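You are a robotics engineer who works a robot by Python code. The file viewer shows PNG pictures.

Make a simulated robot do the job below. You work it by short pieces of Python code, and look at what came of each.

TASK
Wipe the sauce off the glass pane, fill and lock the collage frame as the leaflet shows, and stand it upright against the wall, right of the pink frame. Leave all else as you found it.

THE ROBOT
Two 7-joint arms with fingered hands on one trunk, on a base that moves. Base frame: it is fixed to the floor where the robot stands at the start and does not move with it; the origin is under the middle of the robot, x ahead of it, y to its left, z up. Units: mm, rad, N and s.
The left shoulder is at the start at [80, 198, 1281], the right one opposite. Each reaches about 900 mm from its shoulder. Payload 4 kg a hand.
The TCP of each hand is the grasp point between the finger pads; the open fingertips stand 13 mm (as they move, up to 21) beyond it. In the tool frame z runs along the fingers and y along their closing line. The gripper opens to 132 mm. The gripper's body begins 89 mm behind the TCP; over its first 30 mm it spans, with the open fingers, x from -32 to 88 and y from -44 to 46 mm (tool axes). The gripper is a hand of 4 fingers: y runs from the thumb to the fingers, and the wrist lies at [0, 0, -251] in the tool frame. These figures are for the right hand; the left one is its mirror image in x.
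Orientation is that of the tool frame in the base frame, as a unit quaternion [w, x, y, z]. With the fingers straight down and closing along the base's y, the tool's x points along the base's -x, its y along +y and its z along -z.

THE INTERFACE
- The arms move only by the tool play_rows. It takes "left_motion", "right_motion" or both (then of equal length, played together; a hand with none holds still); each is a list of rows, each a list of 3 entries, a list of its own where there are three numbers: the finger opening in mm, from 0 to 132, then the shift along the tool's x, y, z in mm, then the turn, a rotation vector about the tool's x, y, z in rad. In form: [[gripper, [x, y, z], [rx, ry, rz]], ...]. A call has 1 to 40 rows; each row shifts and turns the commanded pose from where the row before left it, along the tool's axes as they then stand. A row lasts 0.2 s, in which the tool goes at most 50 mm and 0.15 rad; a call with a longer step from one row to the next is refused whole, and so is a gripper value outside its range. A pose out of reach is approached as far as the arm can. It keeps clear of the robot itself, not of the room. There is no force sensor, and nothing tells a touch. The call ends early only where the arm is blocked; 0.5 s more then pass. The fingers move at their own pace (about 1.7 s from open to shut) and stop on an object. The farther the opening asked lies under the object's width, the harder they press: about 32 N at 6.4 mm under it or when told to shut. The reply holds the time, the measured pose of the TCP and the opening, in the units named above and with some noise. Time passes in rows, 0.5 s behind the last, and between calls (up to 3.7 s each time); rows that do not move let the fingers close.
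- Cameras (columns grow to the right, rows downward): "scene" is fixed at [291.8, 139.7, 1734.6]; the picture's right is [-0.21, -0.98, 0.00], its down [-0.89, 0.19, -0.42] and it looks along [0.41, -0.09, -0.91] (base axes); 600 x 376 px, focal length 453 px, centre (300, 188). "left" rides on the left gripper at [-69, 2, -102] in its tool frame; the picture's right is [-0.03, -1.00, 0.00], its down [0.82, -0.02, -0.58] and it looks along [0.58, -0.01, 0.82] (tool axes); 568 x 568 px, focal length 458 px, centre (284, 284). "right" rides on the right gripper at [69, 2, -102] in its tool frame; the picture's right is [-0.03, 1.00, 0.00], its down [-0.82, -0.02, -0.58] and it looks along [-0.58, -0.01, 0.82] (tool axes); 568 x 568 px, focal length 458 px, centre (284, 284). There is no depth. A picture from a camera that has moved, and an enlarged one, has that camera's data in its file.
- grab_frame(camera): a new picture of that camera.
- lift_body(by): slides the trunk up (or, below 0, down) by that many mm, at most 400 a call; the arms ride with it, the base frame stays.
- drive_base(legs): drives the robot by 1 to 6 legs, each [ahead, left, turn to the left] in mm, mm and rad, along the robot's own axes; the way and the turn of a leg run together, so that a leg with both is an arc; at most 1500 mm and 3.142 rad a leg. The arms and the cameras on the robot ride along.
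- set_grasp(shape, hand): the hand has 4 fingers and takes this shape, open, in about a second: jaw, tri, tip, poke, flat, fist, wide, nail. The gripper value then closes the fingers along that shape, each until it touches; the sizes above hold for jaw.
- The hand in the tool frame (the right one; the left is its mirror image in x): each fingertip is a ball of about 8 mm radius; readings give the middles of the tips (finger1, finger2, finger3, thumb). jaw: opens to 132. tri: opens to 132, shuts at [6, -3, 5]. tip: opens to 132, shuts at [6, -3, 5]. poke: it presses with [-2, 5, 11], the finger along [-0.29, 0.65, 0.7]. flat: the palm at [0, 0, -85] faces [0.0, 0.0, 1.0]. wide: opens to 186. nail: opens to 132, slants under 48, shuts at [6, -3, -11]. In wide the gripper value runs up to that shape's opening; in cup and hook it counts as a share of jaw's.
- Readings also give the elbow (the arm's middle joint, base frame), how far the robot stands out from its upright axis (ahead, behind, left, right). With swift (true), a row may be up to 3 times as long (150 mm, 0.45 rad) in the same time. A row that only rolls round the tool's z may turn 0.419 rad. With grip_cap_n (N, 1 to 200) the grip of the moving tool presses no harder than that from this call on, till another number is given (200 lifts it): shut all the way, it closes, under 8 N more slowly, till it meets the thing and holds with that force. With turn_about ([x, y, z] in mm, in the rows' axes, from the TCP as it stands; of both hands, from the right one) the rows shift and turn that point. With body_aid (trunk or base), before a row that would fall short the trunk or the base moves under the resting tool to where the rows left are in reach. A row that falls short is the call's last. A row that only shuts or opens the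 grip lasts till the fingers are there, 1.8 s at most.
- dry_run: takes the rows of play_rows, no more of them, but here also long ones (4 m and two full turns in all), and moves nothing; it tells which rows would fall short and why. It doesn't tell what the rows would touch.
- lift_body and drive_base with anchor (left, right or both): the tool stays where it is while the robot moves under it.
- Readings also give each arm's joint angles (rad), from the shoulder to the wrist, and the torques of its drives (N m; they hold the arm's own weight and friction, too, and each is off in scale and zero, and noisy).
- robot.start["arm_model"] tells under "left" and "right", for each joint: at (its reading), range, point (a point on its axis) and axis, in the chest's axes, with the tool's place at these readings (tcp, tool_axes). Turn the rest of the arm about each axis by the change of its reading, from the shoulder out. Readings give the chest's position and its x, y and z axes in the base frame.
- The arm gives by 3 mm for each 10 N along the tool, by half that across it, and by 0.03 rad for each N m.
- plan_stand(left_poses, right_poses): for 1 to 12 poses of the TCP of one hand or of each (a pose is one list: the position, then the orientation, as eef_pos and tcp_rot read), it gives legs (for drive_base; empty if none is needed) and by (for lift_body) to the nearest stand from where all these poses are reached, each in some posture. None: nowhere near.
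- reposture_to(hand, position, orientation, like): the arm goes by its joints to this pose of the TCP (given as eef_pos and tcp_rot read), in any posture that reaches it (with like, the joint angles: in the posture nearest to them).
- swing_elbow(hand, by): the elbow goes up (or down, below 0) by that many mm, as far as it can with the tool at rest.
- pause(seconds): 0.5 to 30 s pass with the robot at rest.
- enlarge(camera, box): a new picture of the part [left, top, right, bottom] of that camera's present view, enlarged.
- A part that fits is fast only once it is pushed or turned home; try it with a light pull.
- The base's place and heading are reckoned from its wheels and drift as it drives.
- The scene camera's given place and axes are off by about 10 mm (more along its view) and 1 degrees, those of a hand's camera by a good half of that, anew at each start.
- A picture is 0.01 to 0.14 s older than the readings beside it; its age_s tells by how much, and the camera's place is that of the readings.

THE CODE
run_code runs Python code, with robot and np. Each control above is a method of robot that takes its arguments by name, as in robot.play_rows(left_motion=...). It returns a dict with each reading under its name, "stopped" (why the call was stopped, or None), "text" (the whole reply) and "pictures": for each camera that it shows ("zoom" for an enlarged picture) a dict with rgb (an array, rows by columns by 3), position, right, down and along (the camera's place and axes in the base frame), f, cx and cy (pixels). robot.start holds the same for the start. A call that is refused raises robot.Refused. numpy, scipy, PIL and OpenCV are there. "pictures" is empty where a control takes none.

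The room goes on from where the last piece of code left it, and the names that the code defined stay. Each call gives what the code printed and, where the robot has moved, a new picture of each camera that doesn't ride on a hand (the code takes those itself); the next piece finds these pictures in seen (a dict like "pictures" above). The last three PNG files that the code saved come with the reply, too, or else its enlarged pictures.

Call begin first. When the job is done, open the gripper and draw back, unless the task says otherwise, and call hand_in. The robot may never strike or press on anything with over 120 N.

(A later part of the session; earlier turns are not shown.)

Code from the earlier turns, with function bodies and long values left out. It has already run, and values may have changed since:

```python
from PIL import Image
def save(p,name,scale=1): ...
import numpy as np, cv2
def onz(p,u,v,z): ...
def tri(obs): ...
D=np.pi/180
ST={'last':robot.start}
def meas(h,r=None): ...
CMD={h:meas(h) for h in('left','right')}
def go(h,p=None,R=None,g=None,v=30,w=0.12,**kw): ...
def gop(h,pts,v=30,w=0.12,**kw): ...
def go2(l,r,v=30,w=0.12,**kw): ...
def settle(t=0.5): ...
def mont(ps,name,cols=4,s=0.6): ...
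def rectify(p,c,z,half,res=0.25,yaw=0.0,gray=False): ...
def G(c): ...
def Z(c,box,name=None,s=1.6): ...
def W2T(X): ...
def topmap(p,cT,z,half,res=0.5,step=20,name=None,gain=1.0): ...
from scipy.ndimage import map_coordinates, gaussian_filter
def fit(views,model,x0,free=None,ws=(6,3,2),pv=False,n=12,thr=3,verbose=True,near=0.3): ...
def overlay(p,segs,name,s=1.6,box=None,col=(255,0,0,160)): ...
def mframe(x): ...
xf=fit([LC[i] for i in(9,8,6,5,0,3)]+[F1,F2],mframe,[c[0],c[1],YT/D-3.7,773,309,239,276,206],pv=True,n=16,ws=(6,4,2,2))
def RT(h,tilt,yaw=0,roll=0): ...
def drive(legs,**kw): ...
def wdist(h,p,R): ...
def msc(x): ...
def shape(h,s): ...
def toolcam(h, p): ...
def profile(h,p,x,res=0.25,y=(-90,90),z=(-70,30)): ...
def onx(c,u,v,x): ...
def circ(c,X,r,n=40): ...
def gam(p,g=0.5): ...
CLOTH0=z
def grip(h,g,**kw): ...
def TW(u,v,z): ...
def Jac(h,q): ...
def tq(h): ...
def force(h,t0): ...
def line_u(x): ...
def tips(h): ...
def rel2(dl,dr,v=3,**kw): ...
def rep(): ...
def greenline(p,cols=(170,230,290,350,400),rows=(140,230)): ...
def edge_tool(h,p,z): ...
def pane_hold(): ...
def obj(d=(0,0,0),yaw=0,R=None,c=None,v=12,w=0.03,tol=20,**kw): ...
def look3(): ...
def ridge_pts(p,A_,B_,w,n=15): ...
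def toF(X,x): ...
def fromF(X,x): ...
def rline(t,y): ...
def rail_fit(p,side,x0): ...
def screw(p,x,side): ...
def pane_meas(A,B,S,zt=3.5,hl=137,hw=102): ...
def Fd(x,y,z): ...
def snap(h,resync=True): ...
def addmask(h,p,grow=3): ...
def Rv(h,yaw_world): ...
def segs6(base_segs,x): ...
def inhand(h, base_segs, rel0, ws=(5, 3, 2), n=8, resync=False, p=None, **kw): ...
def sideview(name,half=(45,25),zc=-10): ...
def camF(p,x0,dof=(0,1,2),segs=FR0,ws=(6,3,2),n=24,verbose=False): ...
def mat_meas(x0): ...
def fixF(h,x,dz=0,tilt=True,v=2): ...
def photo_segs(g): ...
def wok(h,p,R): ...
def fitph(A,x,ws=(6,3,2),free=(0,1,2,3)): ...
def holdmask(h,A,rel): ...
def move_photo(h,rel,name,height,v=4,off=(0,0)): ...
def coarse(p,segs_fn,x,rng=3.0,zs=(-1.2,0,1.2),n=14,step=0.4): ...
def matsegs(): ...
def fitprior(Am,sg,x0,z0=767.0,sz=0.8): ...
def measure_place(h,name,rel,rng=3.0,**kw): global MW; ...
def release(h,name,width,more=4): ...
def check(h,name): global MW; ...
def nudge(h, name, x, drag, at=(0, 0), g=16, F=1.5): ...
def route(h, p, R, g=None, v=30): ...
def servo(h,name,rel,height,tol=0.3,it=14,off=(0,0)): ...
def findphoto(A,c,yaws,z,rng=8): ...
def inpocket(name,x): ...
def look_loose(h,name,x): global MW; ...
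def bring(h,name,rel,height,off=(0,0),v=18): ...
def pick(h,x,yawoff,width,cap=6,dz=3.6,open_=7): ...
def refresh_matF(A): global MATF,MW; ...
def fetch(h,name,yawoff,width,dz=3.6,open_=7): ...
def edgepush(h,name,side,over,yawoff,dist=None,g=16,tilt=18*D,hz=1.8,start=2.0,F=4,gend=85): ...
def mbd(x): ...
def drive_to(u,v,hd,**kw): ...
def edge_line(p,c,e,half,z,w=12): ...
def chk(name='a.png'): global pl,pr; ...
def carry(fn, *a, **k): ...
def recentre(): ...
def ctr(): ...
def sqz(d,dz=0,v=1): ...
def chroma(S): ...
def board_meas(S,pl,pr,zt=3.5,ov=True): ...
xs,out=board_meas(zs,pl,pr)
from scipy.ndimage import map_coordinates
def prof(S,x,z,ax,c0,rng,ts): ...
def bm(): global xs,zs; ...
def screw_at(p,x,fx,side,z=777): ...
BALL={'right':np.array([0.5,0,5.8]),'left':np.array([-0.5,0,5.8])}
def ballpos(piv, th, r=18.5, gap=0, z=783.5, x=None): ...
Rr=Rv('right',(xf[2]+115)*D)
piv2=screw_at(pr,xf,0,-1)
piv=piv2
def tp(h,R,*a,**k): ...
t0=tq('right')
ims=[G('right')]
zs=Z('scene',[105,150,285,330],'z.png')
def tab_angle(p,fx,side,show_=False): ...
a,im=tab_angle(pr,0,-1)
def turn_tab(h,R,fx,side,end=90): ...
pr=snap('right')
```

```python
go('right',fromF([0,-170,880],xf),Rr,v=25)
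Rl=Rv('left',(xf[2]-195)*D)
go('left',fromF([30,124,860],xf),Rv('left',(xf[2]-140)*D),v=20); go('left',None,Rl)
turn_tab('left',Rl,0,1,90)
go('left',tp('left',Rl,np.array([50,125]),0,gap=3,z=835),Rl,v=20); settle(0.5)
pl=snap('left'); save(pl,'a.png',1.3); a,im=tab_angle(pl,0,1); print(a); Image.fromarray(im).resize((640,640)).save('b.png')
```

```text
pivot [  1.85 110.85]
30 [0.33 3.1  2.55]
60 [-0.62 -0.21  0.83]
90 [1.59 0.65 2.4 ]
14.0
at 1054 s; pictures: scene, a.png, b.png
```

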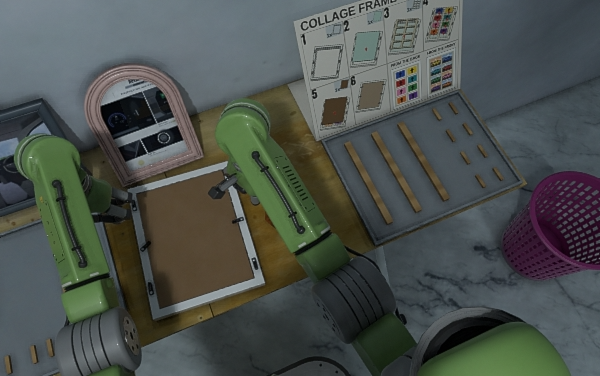

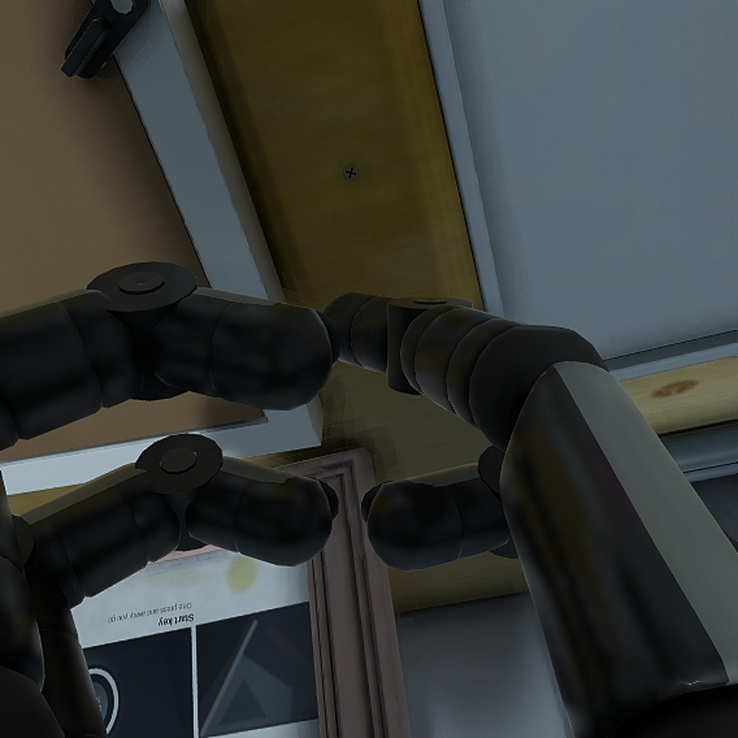

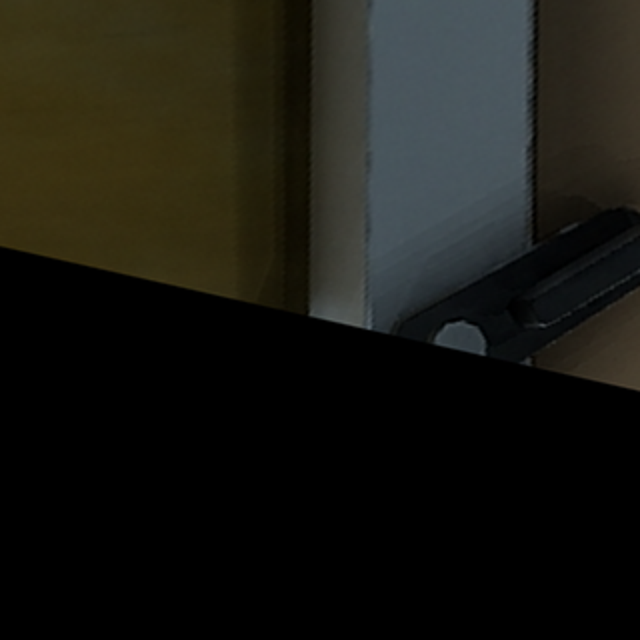

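```python
zs=Z('scene',[115,150,295,330])
x0=np.array(xf); x0[:2]=fromF([0,-13,0],xf)[:2]
xn=fit([zs],lambda x:mframe(x)[:4],x0,free=[0,1,2],ws=(10,6,3,2),n=20); print(xn,toF(np.r_[xn[:2],0],xf)); overlay(zs,mframe(xn),'z.png',1.6)
```

```text
fit n 75 med|r| 0.05 inl 0.99
[646.07 291.51   7.06 773.37 309.52 239.68 275.92 206.09] [ -1.34 -16.75   0.  ]
at 1054 s; pictures: z.png
```

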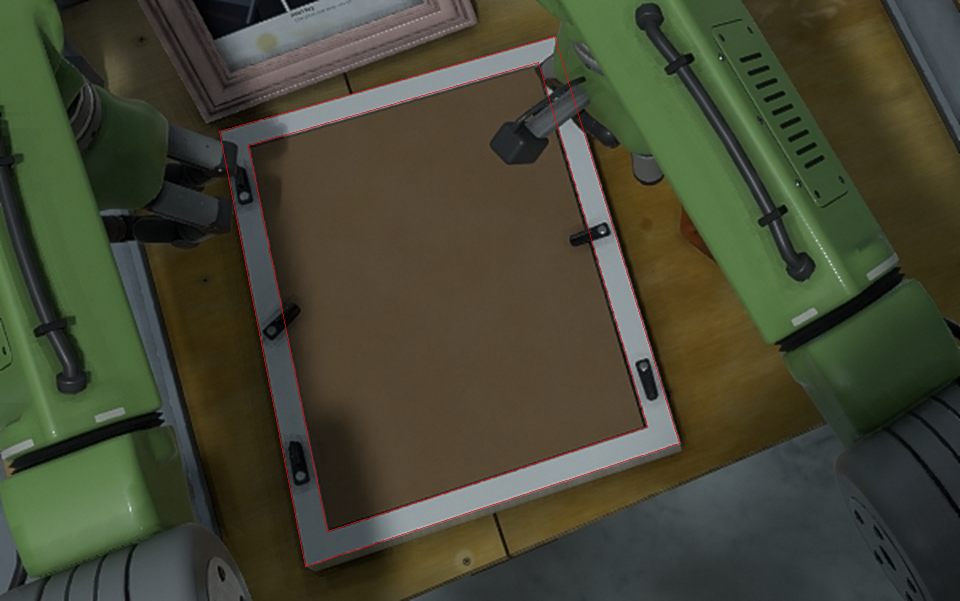

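```python
xf=xn.copy()
def hold(h,R,q,F=9):
    go(h,fromF([*q,805],xf)-R@BALL[h],R,v=20); go(h,fromF([*q,785],xf)-R@BALL[h],R,v=6); settle(0.5); t0=tq(h)
    for i in range(7):
        go(h,CMD[h][0]-[0,0,1.5],v=1.5); f=force(h,t0)
        if f[2]>F: break
    print('hold',f,tips(h)[3]); 
hold('right',Rr,(50,-112))
def turn_tab(h,R,fx,side,end=90,start=0):
    th0=0 if side>0 else np.pi
    piv=np.array([fx,side*111.5]); go(h,tp(h,R,piv,th0,gap=3,z=815),R,v=20); settle(0.5)
    p=snap(h); piv=screw_at(p,xf,fx,side); print('pivot',piv)
    assert np.linalg.norm(piv-[fx,side*111.5])<4.5
    go(h,tp(h,R,piv,th0-start*D,gap=3,z=800),R,v=10)
    go(h,tp(h,R,piv,th0-start*D,gap=3),R,v=7); settle(0.5); t0=tq(h)
    go(h,tp(h,R,piv,th0-start*D),R,v=2); st=(end-start)/3
    for a in np.linspace(start,end,4)[1:]:
        gop(h,[(tp(h,R,piv,th0-b*D),R,None) for b in np.linspace(a-st,a,6)[1:]],v=3); f=force(h,t0); print(round(a),f)
        assert np.linalg.norm(f)<14
    go(h,tp(h,R,piv,th0-end*D,gap=3),R,v=3); go(h,tp(h,R,piv,th0-end*D,gap=3,z=815),R,v=12)
turn_tab('left',Rl,0,1,90,40)
go('left',tp('left',Rl,np.array([10,125]),0,gap=3,z=835),Rl,v=20); settle(0.5)
pl=snap('left'); save(pl,'a.png',1.3); a,im=tab_angle(pl,0,1); print(a); Image.fromarray(im).resize((640,640)).save('b.png')
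```

```text
hold [-4.69 -0.02 10.82] [733.7   39.74 784.1 ]
pivot [  1.95 111.05]
57 [0.1  0.54 1.35]
73 [3.08 0.92 2.12]
90 [0.86 0.69 0.69]
-81.0
at 1072 s; pictures: scene, a.png, b.png
```

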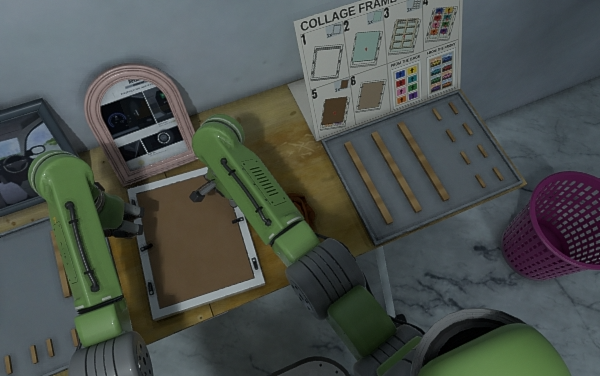

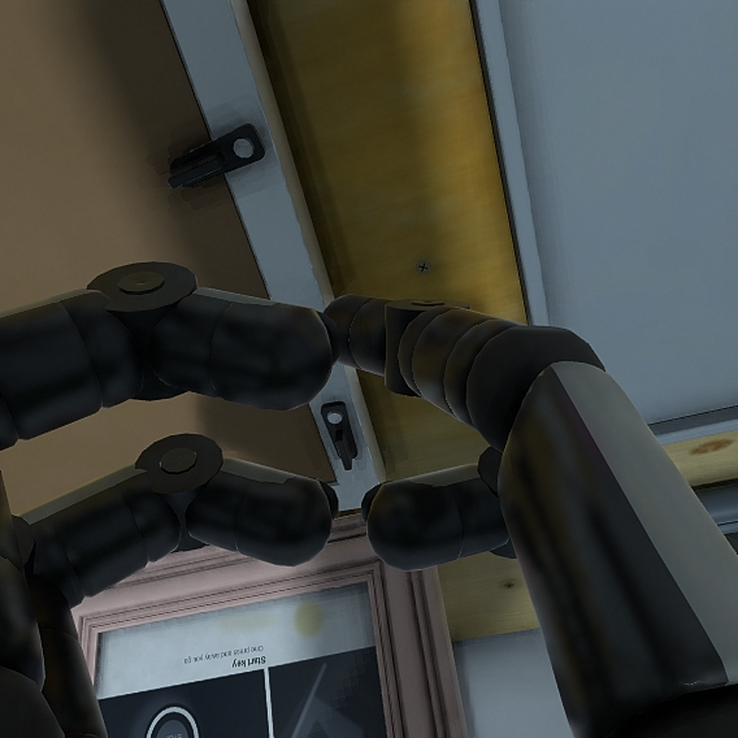

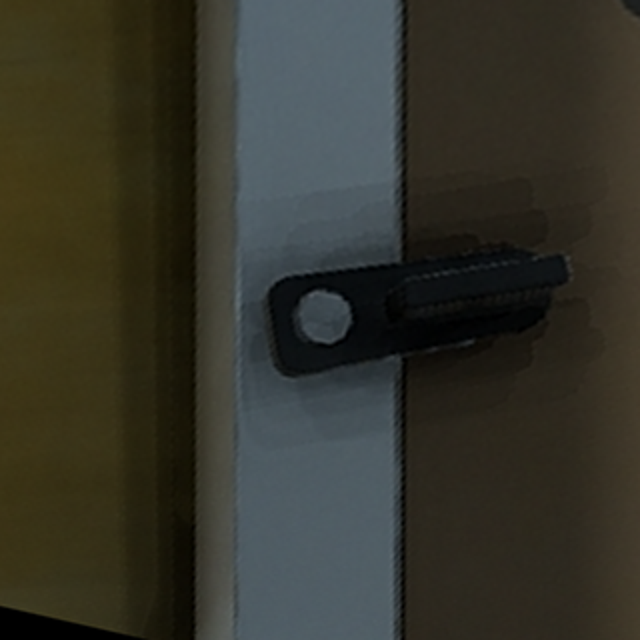

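```python
turn_tab('left',Rl,0,1,98,70)
turn_tab('left',Rl,100,1,97)
go('left',tp('left',Rl,np.array([60,125]),0,gap=3,z=845),Rl,v=20); settle(0.5)
pl=snap('left'); 
go('left',tp('left',Rl,np.array([100,125]),0,gap=3,z=830),Rl,v=20); settle(0.5)
p2=snap('left'); mont([pl,p2],'a.png',2,1.0); a,im=tab_angle(p2,100,1); print(a); Image.fromarray(im).resize((640,640)).save('b.png')
```

```text
pivot [  1.15 110.95]
79 [-0.41  0.58  1.24]
89 [0.89 0.15 0.12]
98 [1.28 0.88 1.64]
pivot [100.65 110.25]
32 [-1.01  6.48  3.44]
65 [ 0.59 -0.42  0.14]
97 [1.52 0.34 0.67]
-99.0
at 1098 s; pictures: scene, a.png, b.png
```

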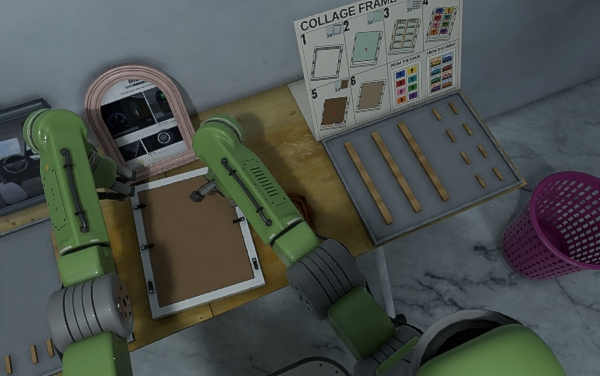

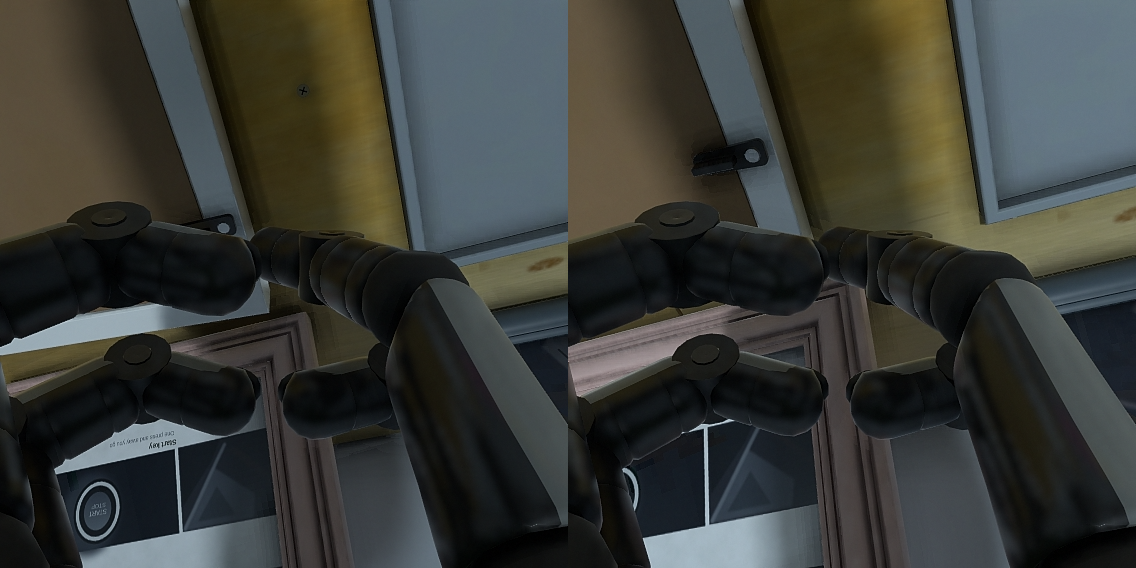

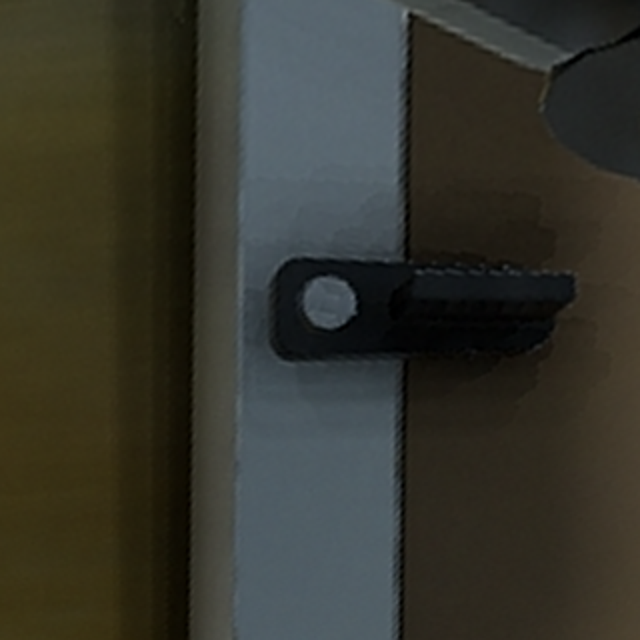

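```python
go('right',CMD['right'][0]+[0,0,6],v=2); go2((fromF([20,130,850],xf),None,None),(fromF([20,-130,850],xf),None,None),v=15)
drive([[-42,0,0]])
zs=Z('scene',[115,150,295,330]); xn=fit([zs],lambda x:mframe(x)[:4],xf,free=[0,1,2],ws=(10,6,3,2),n=20); print(xn,toF(np.r_[xn[:2],0],xf)); overlay(zs,mframe(xn)[:4],'z.png',1.6); xf=xn.copy()
pl=snap('left'); pr=snap('right'); print(screw_at(pl,xf,0,1),screw_at(pr,xf,0,-1)); mont([pl,pr],'a.png',2,1.0)
```

```text
base T [115.48 125.81] heading rel -0.34377467707849263
fit n 63 med|r| 0.07 inl 0.98
[647.43 289.83   6.31 773.37 309.52 239.68 275.92 206.09] [ 1.15 -1.83  0.  ]
[  1.65 111.75] [  -0.05 -111.85]
at 1103 s; pictures: scene, z.png, a.png
```

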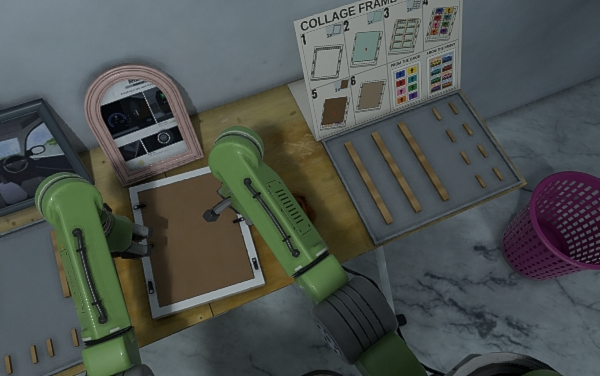

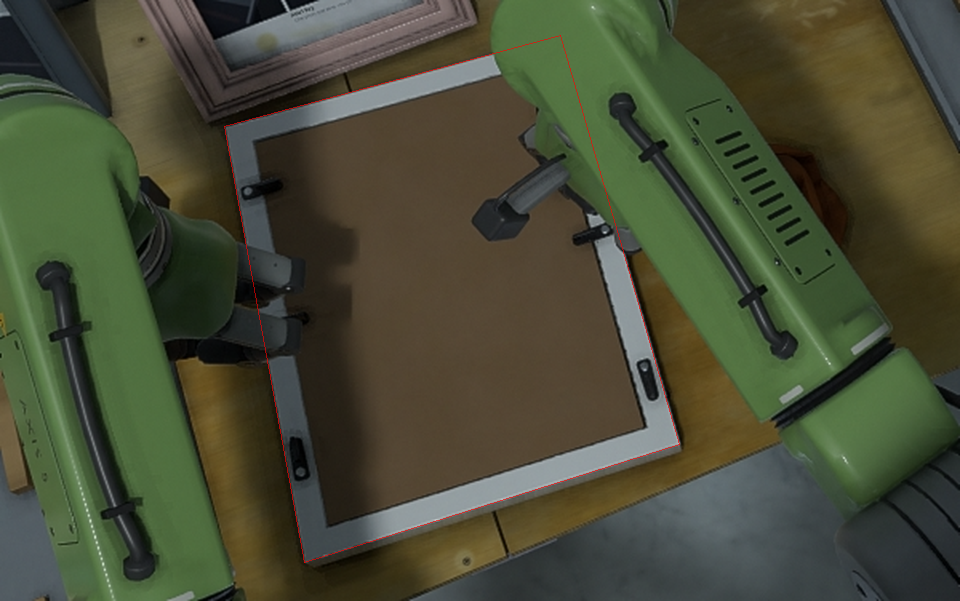

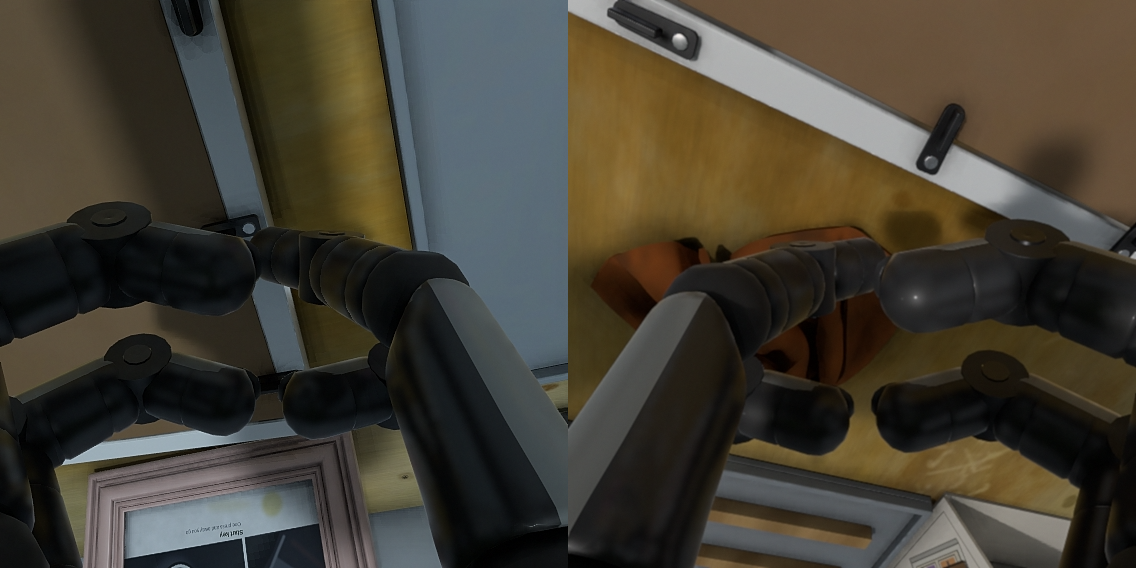

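```python
hold('right',Rr,(-55,-112))
BALL['left']=np.array([-0.5,0,7.0])
turn_tab('left',Rl,-100,1,97)
hold('left',Rl,(-50,112))
go('right',CMD['right'][0]+[0,0,6],v=2); go('right',CMD['right'][0]+[0,0,28],v=10)
turn_tab('right',Rr,-100,-1,91)
go('left',CMD['left'][0]+[0,0,6],v=2); go2((CMD['left'][0]+[0,0,40],None,None),(CMD['right'][0]+[0,0,20],None,None),v=12)
go2((fromF([-30,125,900],xf),Rv('left',(xf[2]-90)*D),None),(fromF([-30,-125,900],xf),Rv('right',(xf[2]+90)*D),None),v=15); settle()
pl=snap('left'); pr=snap('right'); mont([pl,pr],'a.png',2,1.0)
zs=Z('scene',[115,150,295,330],'z.png')
```

```text
hold [-3.22 -0.11 12.69] [628.97  45.64 784.21]
pivot [-98.15 111.25]
32 [0.1  0.46 0.62]
65 [0.07 0.33 0.35]
97 [ 0.2  -0.04  1.09]
hold [-4.93  1.44 12.79] [654.45 266.4  782.7 ]
pivot [ -99.75 -111.95]
30 [-1.54 -0.52  1.33]
61 [-1.48 -1.13  0.79]
91 [-4.64 -1.01  2.11]
at 1147 s; pictures: scene, a.png, z.png
```

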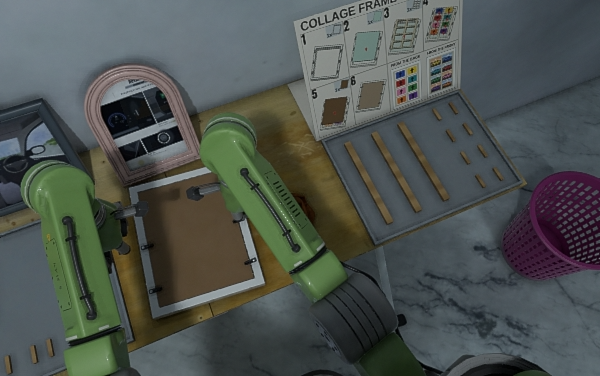

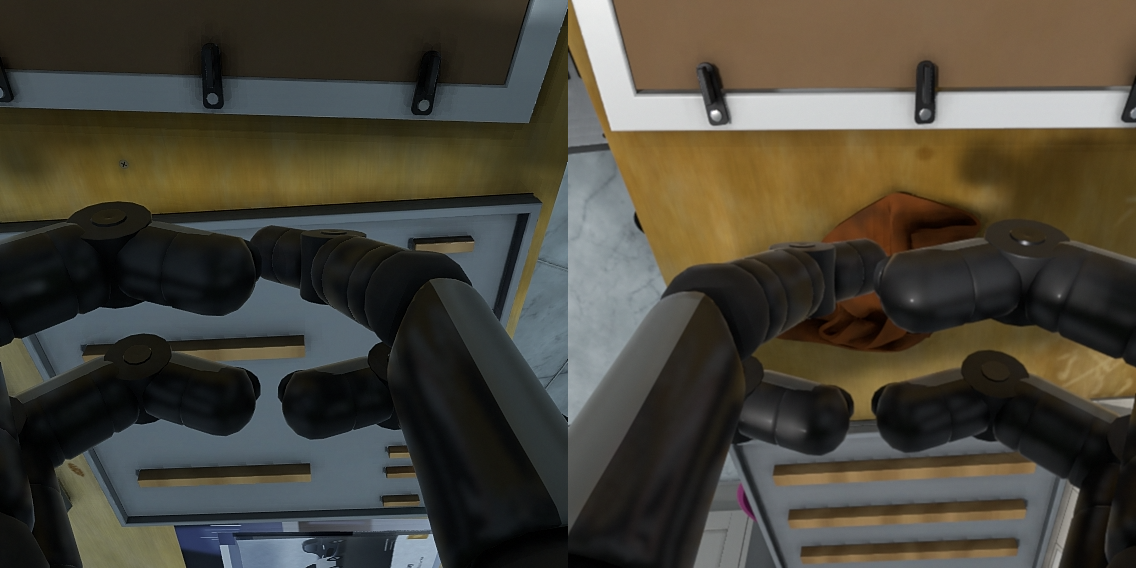

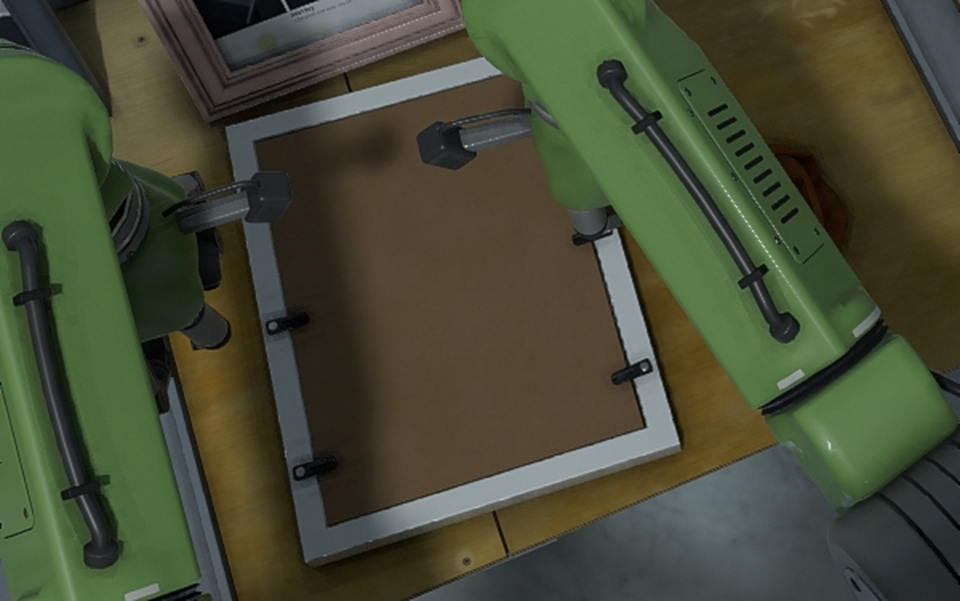

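```python
A=[pl,pr]
go2((fromF([45,125,900],xf),None,None),(fromF([45,-125,900],xf),None,None),v=20); settle()
B=[snap('left'),snap('right')]
rows=[]
for fx,V in((100,B),(0,A),(-100,A)):
    rows.append(np.hstack([rectify(V[i],fromF([fx,s*102,775.5],xf),775.5,(20,28),0.125,xf[2]*D) for i,s in((0,1),(1,-1))]))
im=np.vstack(rows).astype(float); im[:,:448]*=1.9; Image.fromarray(np.clip(im,0,255).astype(np.uint8)).save('b.png')
```

```text
at 1149 s; pictures: scene, b.png
```

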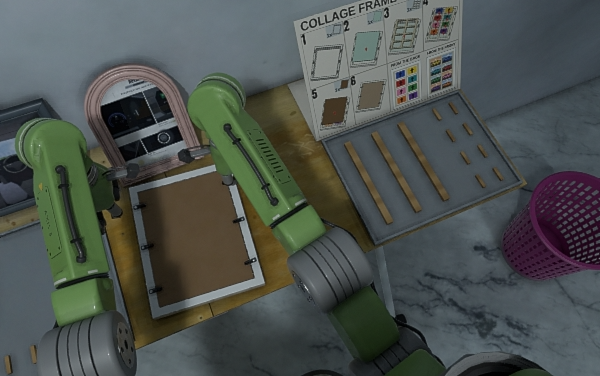

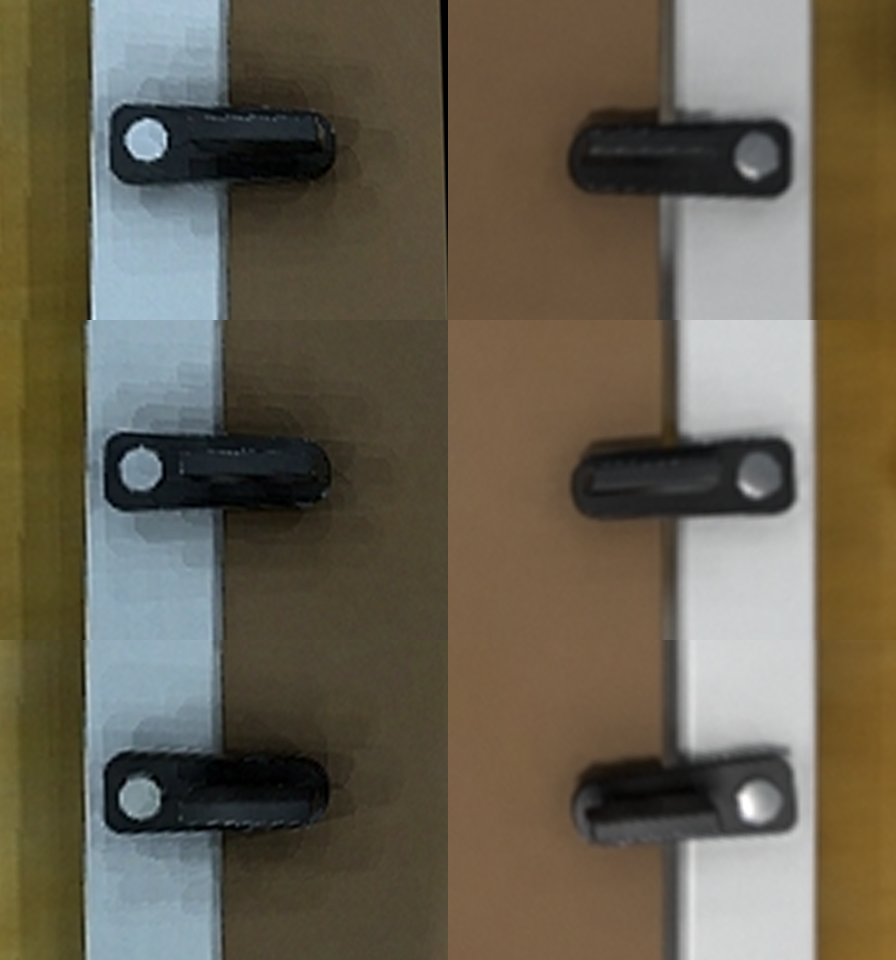

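```python
print(CLOTH0)
go2((TW(640,380,930),None,None),(TW(640,-40,960),RT('right',10*D,20*D),None),v=25)
shape('right','jaw'); settle()
pr=snap('right'); save(pr,'a.png',1.5)
```

```text
{'position': array([ 276.22,  138.9 , 1734.84]), 'right': array([-0.2 , -0.98,  0.01]), 'down': array([-0.89,  0.18, -0.42]), 'along': array([ 0.41, -0.1 , -0.91]), 'f': 2005.7, 'cx': 333.2, 'cy': 35.4, 'age_s': 0.073, 'rgb': array([[[143, 152, 155],
        [143, 153, 155],
        [142, 151, 154],
        ...,
        [ 61,  84,  50],
        [ 60,  84,  49],
        [ 60,  84,  48]],

       [[142, 152, 155],
        [144, 153, 156],
        [144, 153, 157],
        ...,
        [ 60,  84,  50],
        [ 59,  83,  49],
        [ 60,  84,  49]],

       [[138, 149, 152],
        [142, 151, 155],
        [142, 151, 155],
        ...,
        [ 60,  84,  50],
        [ 59,  83,  49],
        [ 59,  83,  48]],

       ...,

       [[ 73,  61,  27],
        [ 73,  61,  27],
        [ 73,  61,  28],
        ...,
        [ 43,  49,  50],
        [ 42,  48,  50],
        [ 43,  48,  50]],

       [[ 72,  61,  27],
        [ 73,  61,  28],
        [ 72,  61,  28],
        ...,
        [ 42,  49,  51],
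        [ 41,  47,  49],
        [ 42,  48,  50]],

       [[ 71,  62,  27],
        [ 71,  60,  26],
        [ 73,  62,  28],
        ...,
        [ 41,  48,  50],
        [ 41,  48,  50],
        [ 42,  48,  50]]], shape=(376, 600, 3), dtype=uint8)}
at 1153 s; pictures: scene, a.png
```

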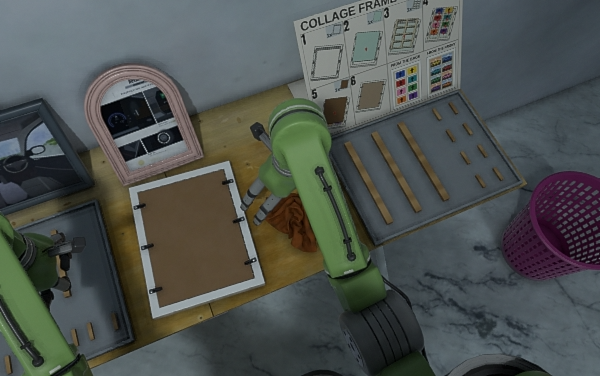

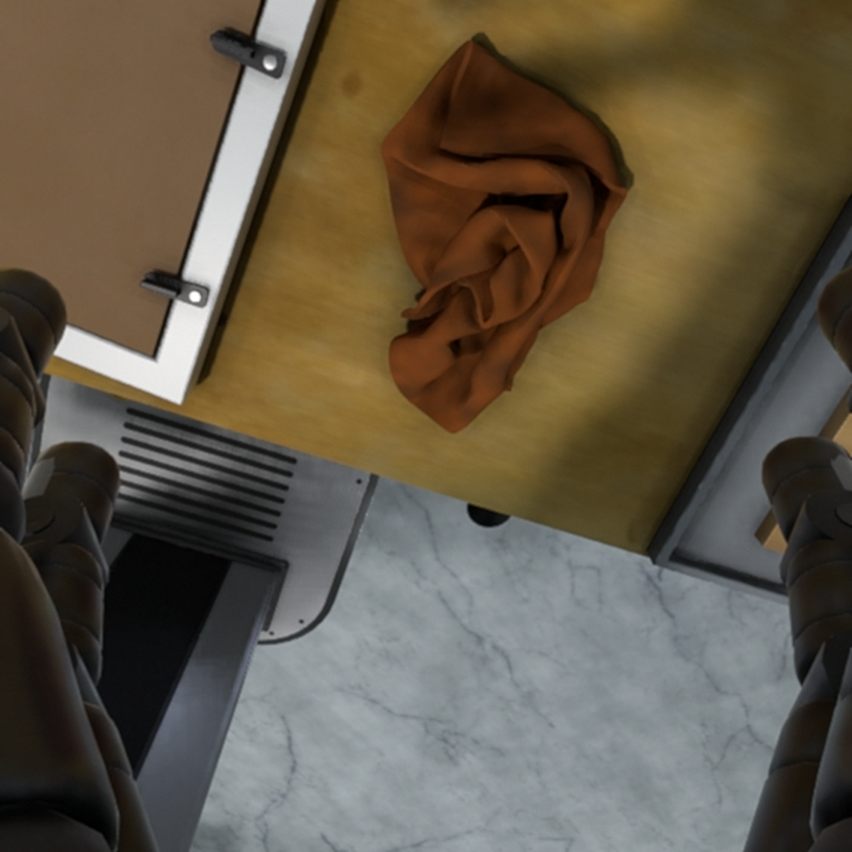

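```python
PC=pr
topmap(pr,(640,-60),765,(130,130),0.5,20,'b.png')
SV=[]
go('right',TW(700,-50,960),RT('right',0,100*D),v=20)
for p,t,y in(((790,-60,960),25,180),((800,-150,1000),35,195),((800,20,1000),35,160)):
    go('right',TW(*p),RT('right',-t*D,y*D),v=20); settle(); SV.append(snap('right'))
mont(SV,'a.png',3,1.0)
```

```text
at 1165 s; pictures: scene, b.png, a.png
```

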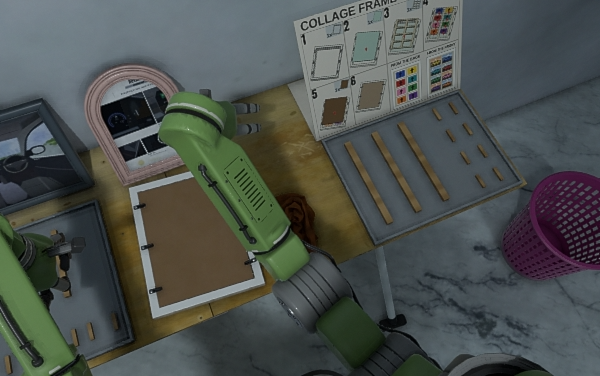

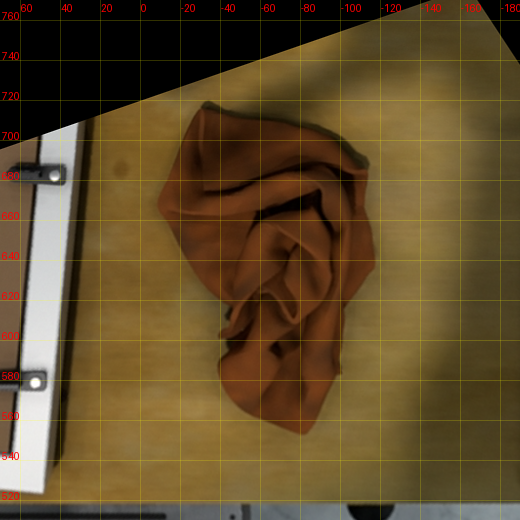

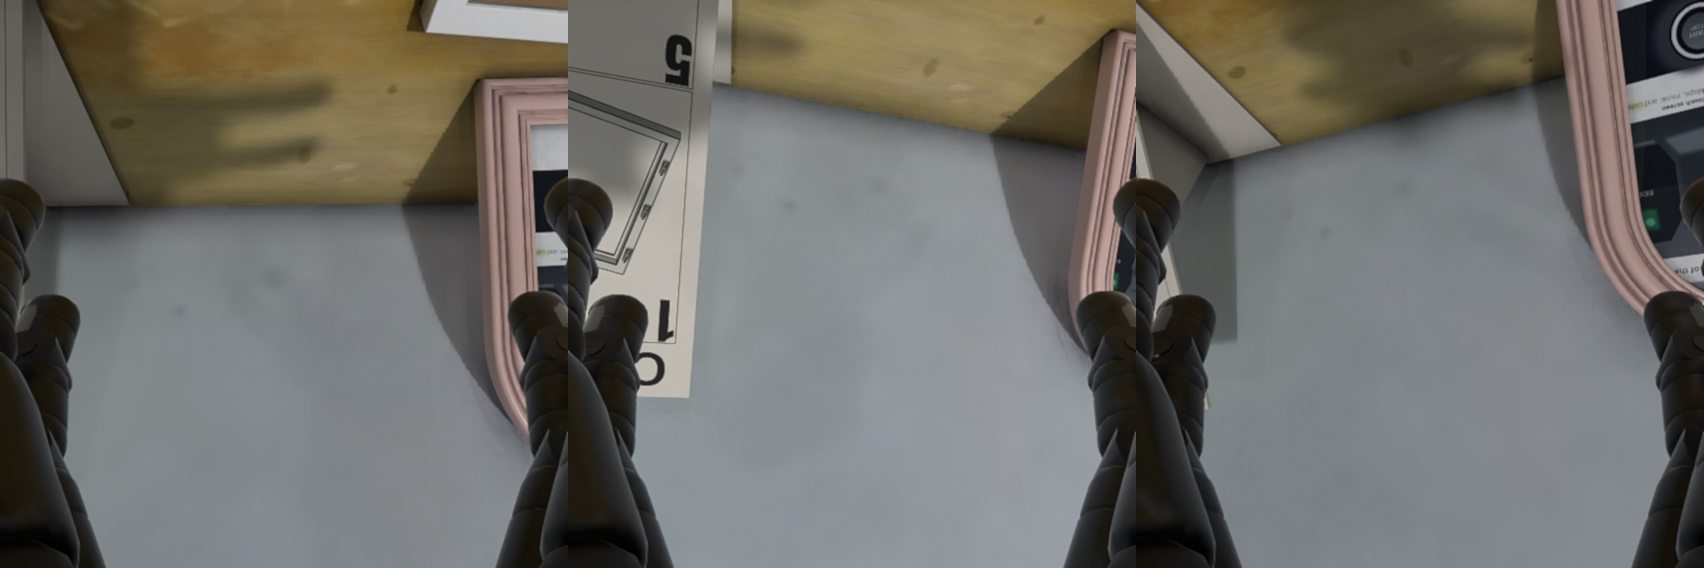

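```python
def T3(*o): X,r=tri(list(o)); return W2T(X).round(1),r
def spot(p,x,y,w=9):
    g=gaussian_filter(np.asarray(p['rgb']).astype(float).mean(-1),2); g=g-gaussian_filter(g,8); s=g[y-w:y+w+1,x-w:x+w+1]; i,j=np.unravel_index(np.argmin(s),s.shape); return (p,x-w+j+0.5,y-w+i+0.5)
print('wall spot',T3(spot(SV[0],180,311),spot(SV[1],222,206),spot(SV[2],189,231)))
print('wall spot2',T3(spot(SV[0],268,277),spot(SV[1],312,191),spot(SV[2],274,181)))
print('knot',T3(spot(SV[0],305,155),spot(SV[1],363,68),spot(SV[2],269,57)))
print('table back',[W2T(onz(SV[0],x,y,750))[:2].round(1) for x,y in((150,205),(390,204))],[W2T(onz(SV[1],x,y,750))[:2].round(1) for x,y in((170,85),(420,134))],[W2T(onz(SV[2],x,y,750))[:2].round(1) for x,y in((150,145),(390,87))])
print('pink corner',T3((SV[0],480,79),(SV[1],545,31)))
print('leaf base',T3((SV[0],129,205),(SV[1],163,84),(SV[2],144,146)), 'top',T3((SV[1],122,397),(SV[2],73,408)))
print([W2T(onz(SV[0],x,y,750))[:2].round(1) for x,y in((40,3),(129,205),(476,82))])
for i in range(3): save(SV[i],'v%d.png'%i,1.6)
```

```text
wall spot (array([1011.1, -151.2,  857.5]), [0.8, 1.0, 0.5])
wall spot2 (array([1009.5,  -75.5,  831. ]), [1.0, 1.1, 0.3])
knot (array([951.1, -49.1, 747.5]), [4.1, 1.6, 2.5])
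table back [array([1007.8, -189.1]), array([1010.9,   31.1])] [array([1005.3, -201. ]), array([1010.1,   37.4])] [array([1008.7, -205.4]), array([1013.9,   36.2])]
pink corner (array([884.2,  69.2, 748. ]), [0.1, 0.1])
leaf base (array([1000.7, -206. ,  755.6]), [0.7, 0.9, 0.9]) top (array([ 961. , -205.3, 1014.6]), [0.4, 0.4])
[array([ 828.3, -204.6]), array([1007.4, -208.3]), array([885.2,  66.4])]
at 1165 s; pictures: v0.png, v1.png, v2.png
```

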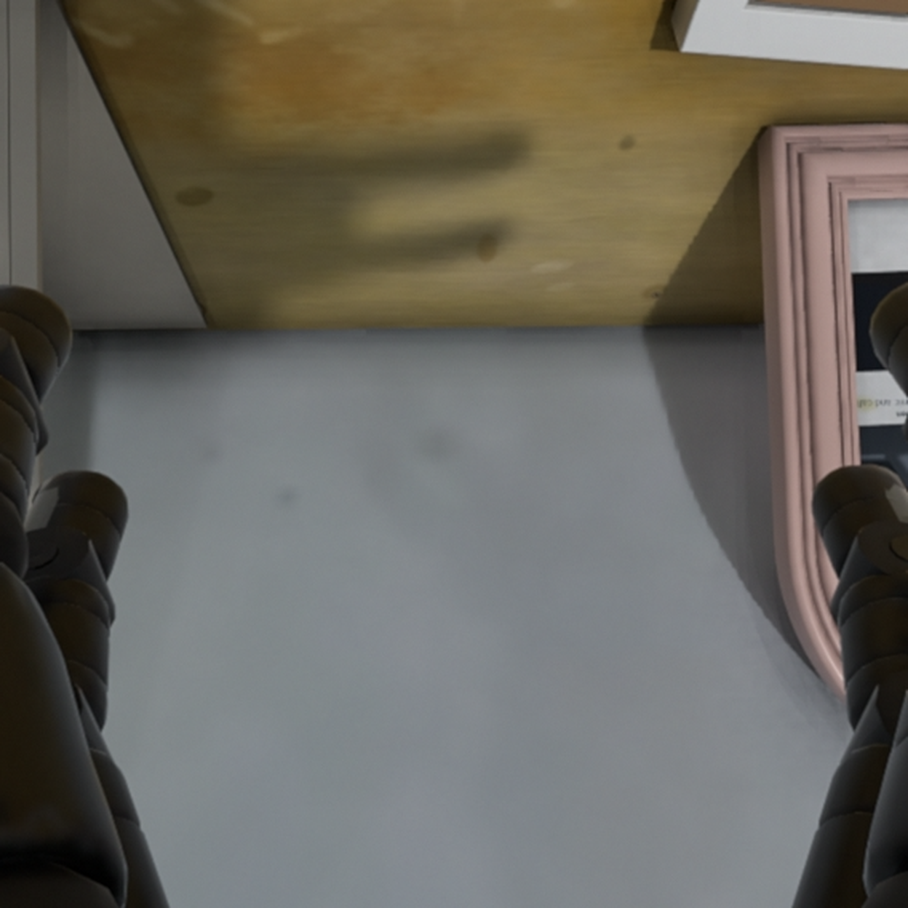

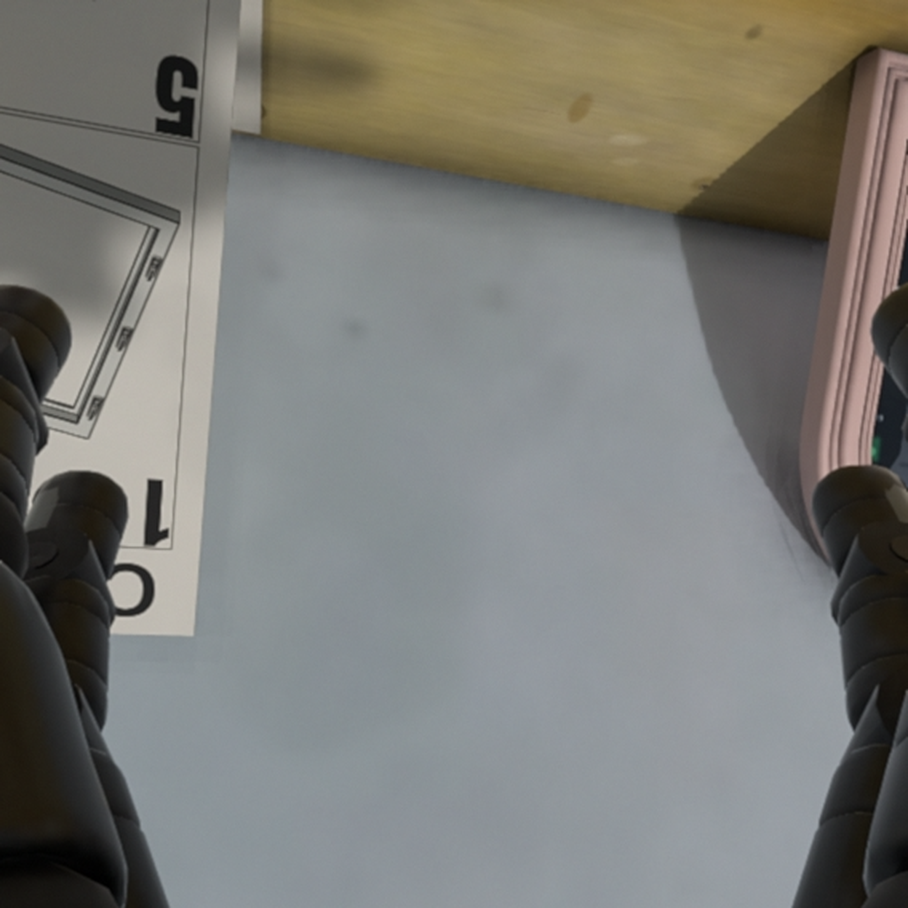

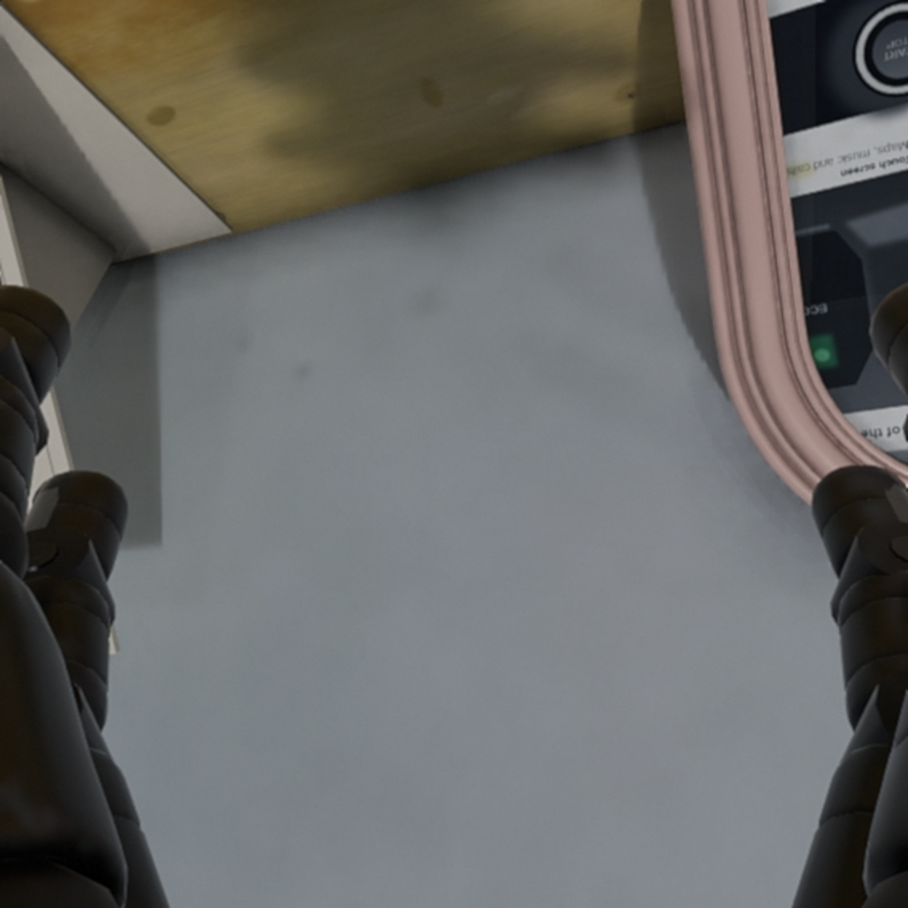

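```python
go('right',TW(720,-50,960),RT('right',0,150*D),v=20)
Rc=RT('right',0,0)
go('right',TW(650,-68,900),RT('right',0,70*D),v=20); go('right',TW(640,-70,860),Rc,g=110,v=20); grip('right',110,grip_cap_n=200)
go('right',TW(640,-70,768),Rc,v=12); settle(0.5); a=G('right')
r=grip('right',0,grip_cap_n=20); print(r['right_opening'])
go('right',TW(640,-70,880),Rc,v=12); settle(0.5); print(ST['last']['right_opening']); mont([a,G('right')],'a.png',2,1.0)
```

```text
0.2
0.2
at 1183 s; pictures: scene, a.png
```

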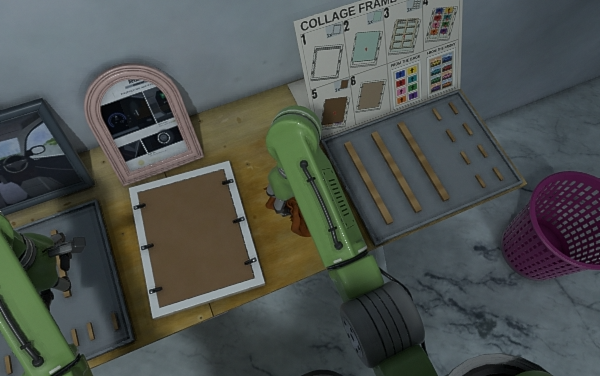

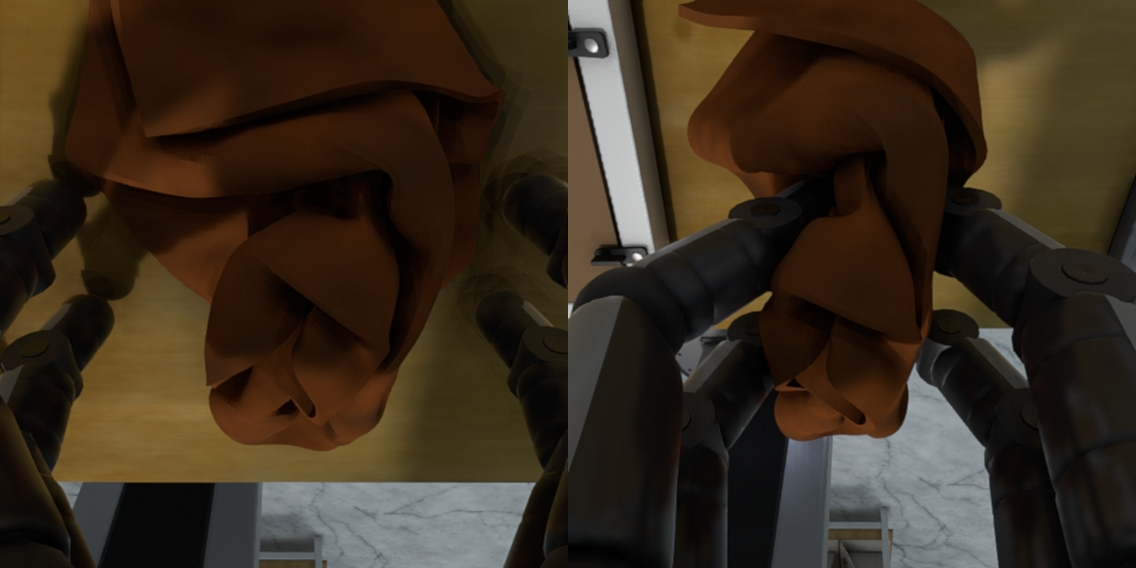

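```python
S=G('scene')
print([W2T(onz(S,x,y,769))[:2].round(0) for x,y in((347,143),(390,222),(375,133),(420,210),(401,124),(445,198),(433,108),(468,171))])
```

```text
[array([ 772., -265.]), array([ 547., -265.]), array([ 771., -342.]), array([ 546., -343.]), array([ 769., -415.]), array([ 549., -412.]), array([ 780., -515.]), array([ 589., -500.])]
at 1183 s; pictures: none, as the robot has not moved
```

```python
go('right',TW(645,-70,910),Rc,v=15); go('right',TW(655,-345,910),Rc,v=20); go('right',TW(655,-345,794),Rc,v=10); settle(0.5)
grip('right',105); settle(0.5)
go('right',TW(655,-345,900),Rc,v=10); settle(0.5); a=snap('right')
go('right',TW(640,-200,930),RT('right',0,20*D),v=25); mont([a],'a.png',1,1.0)
```

```text
at 1199 s; pictures: scene, a.png
```

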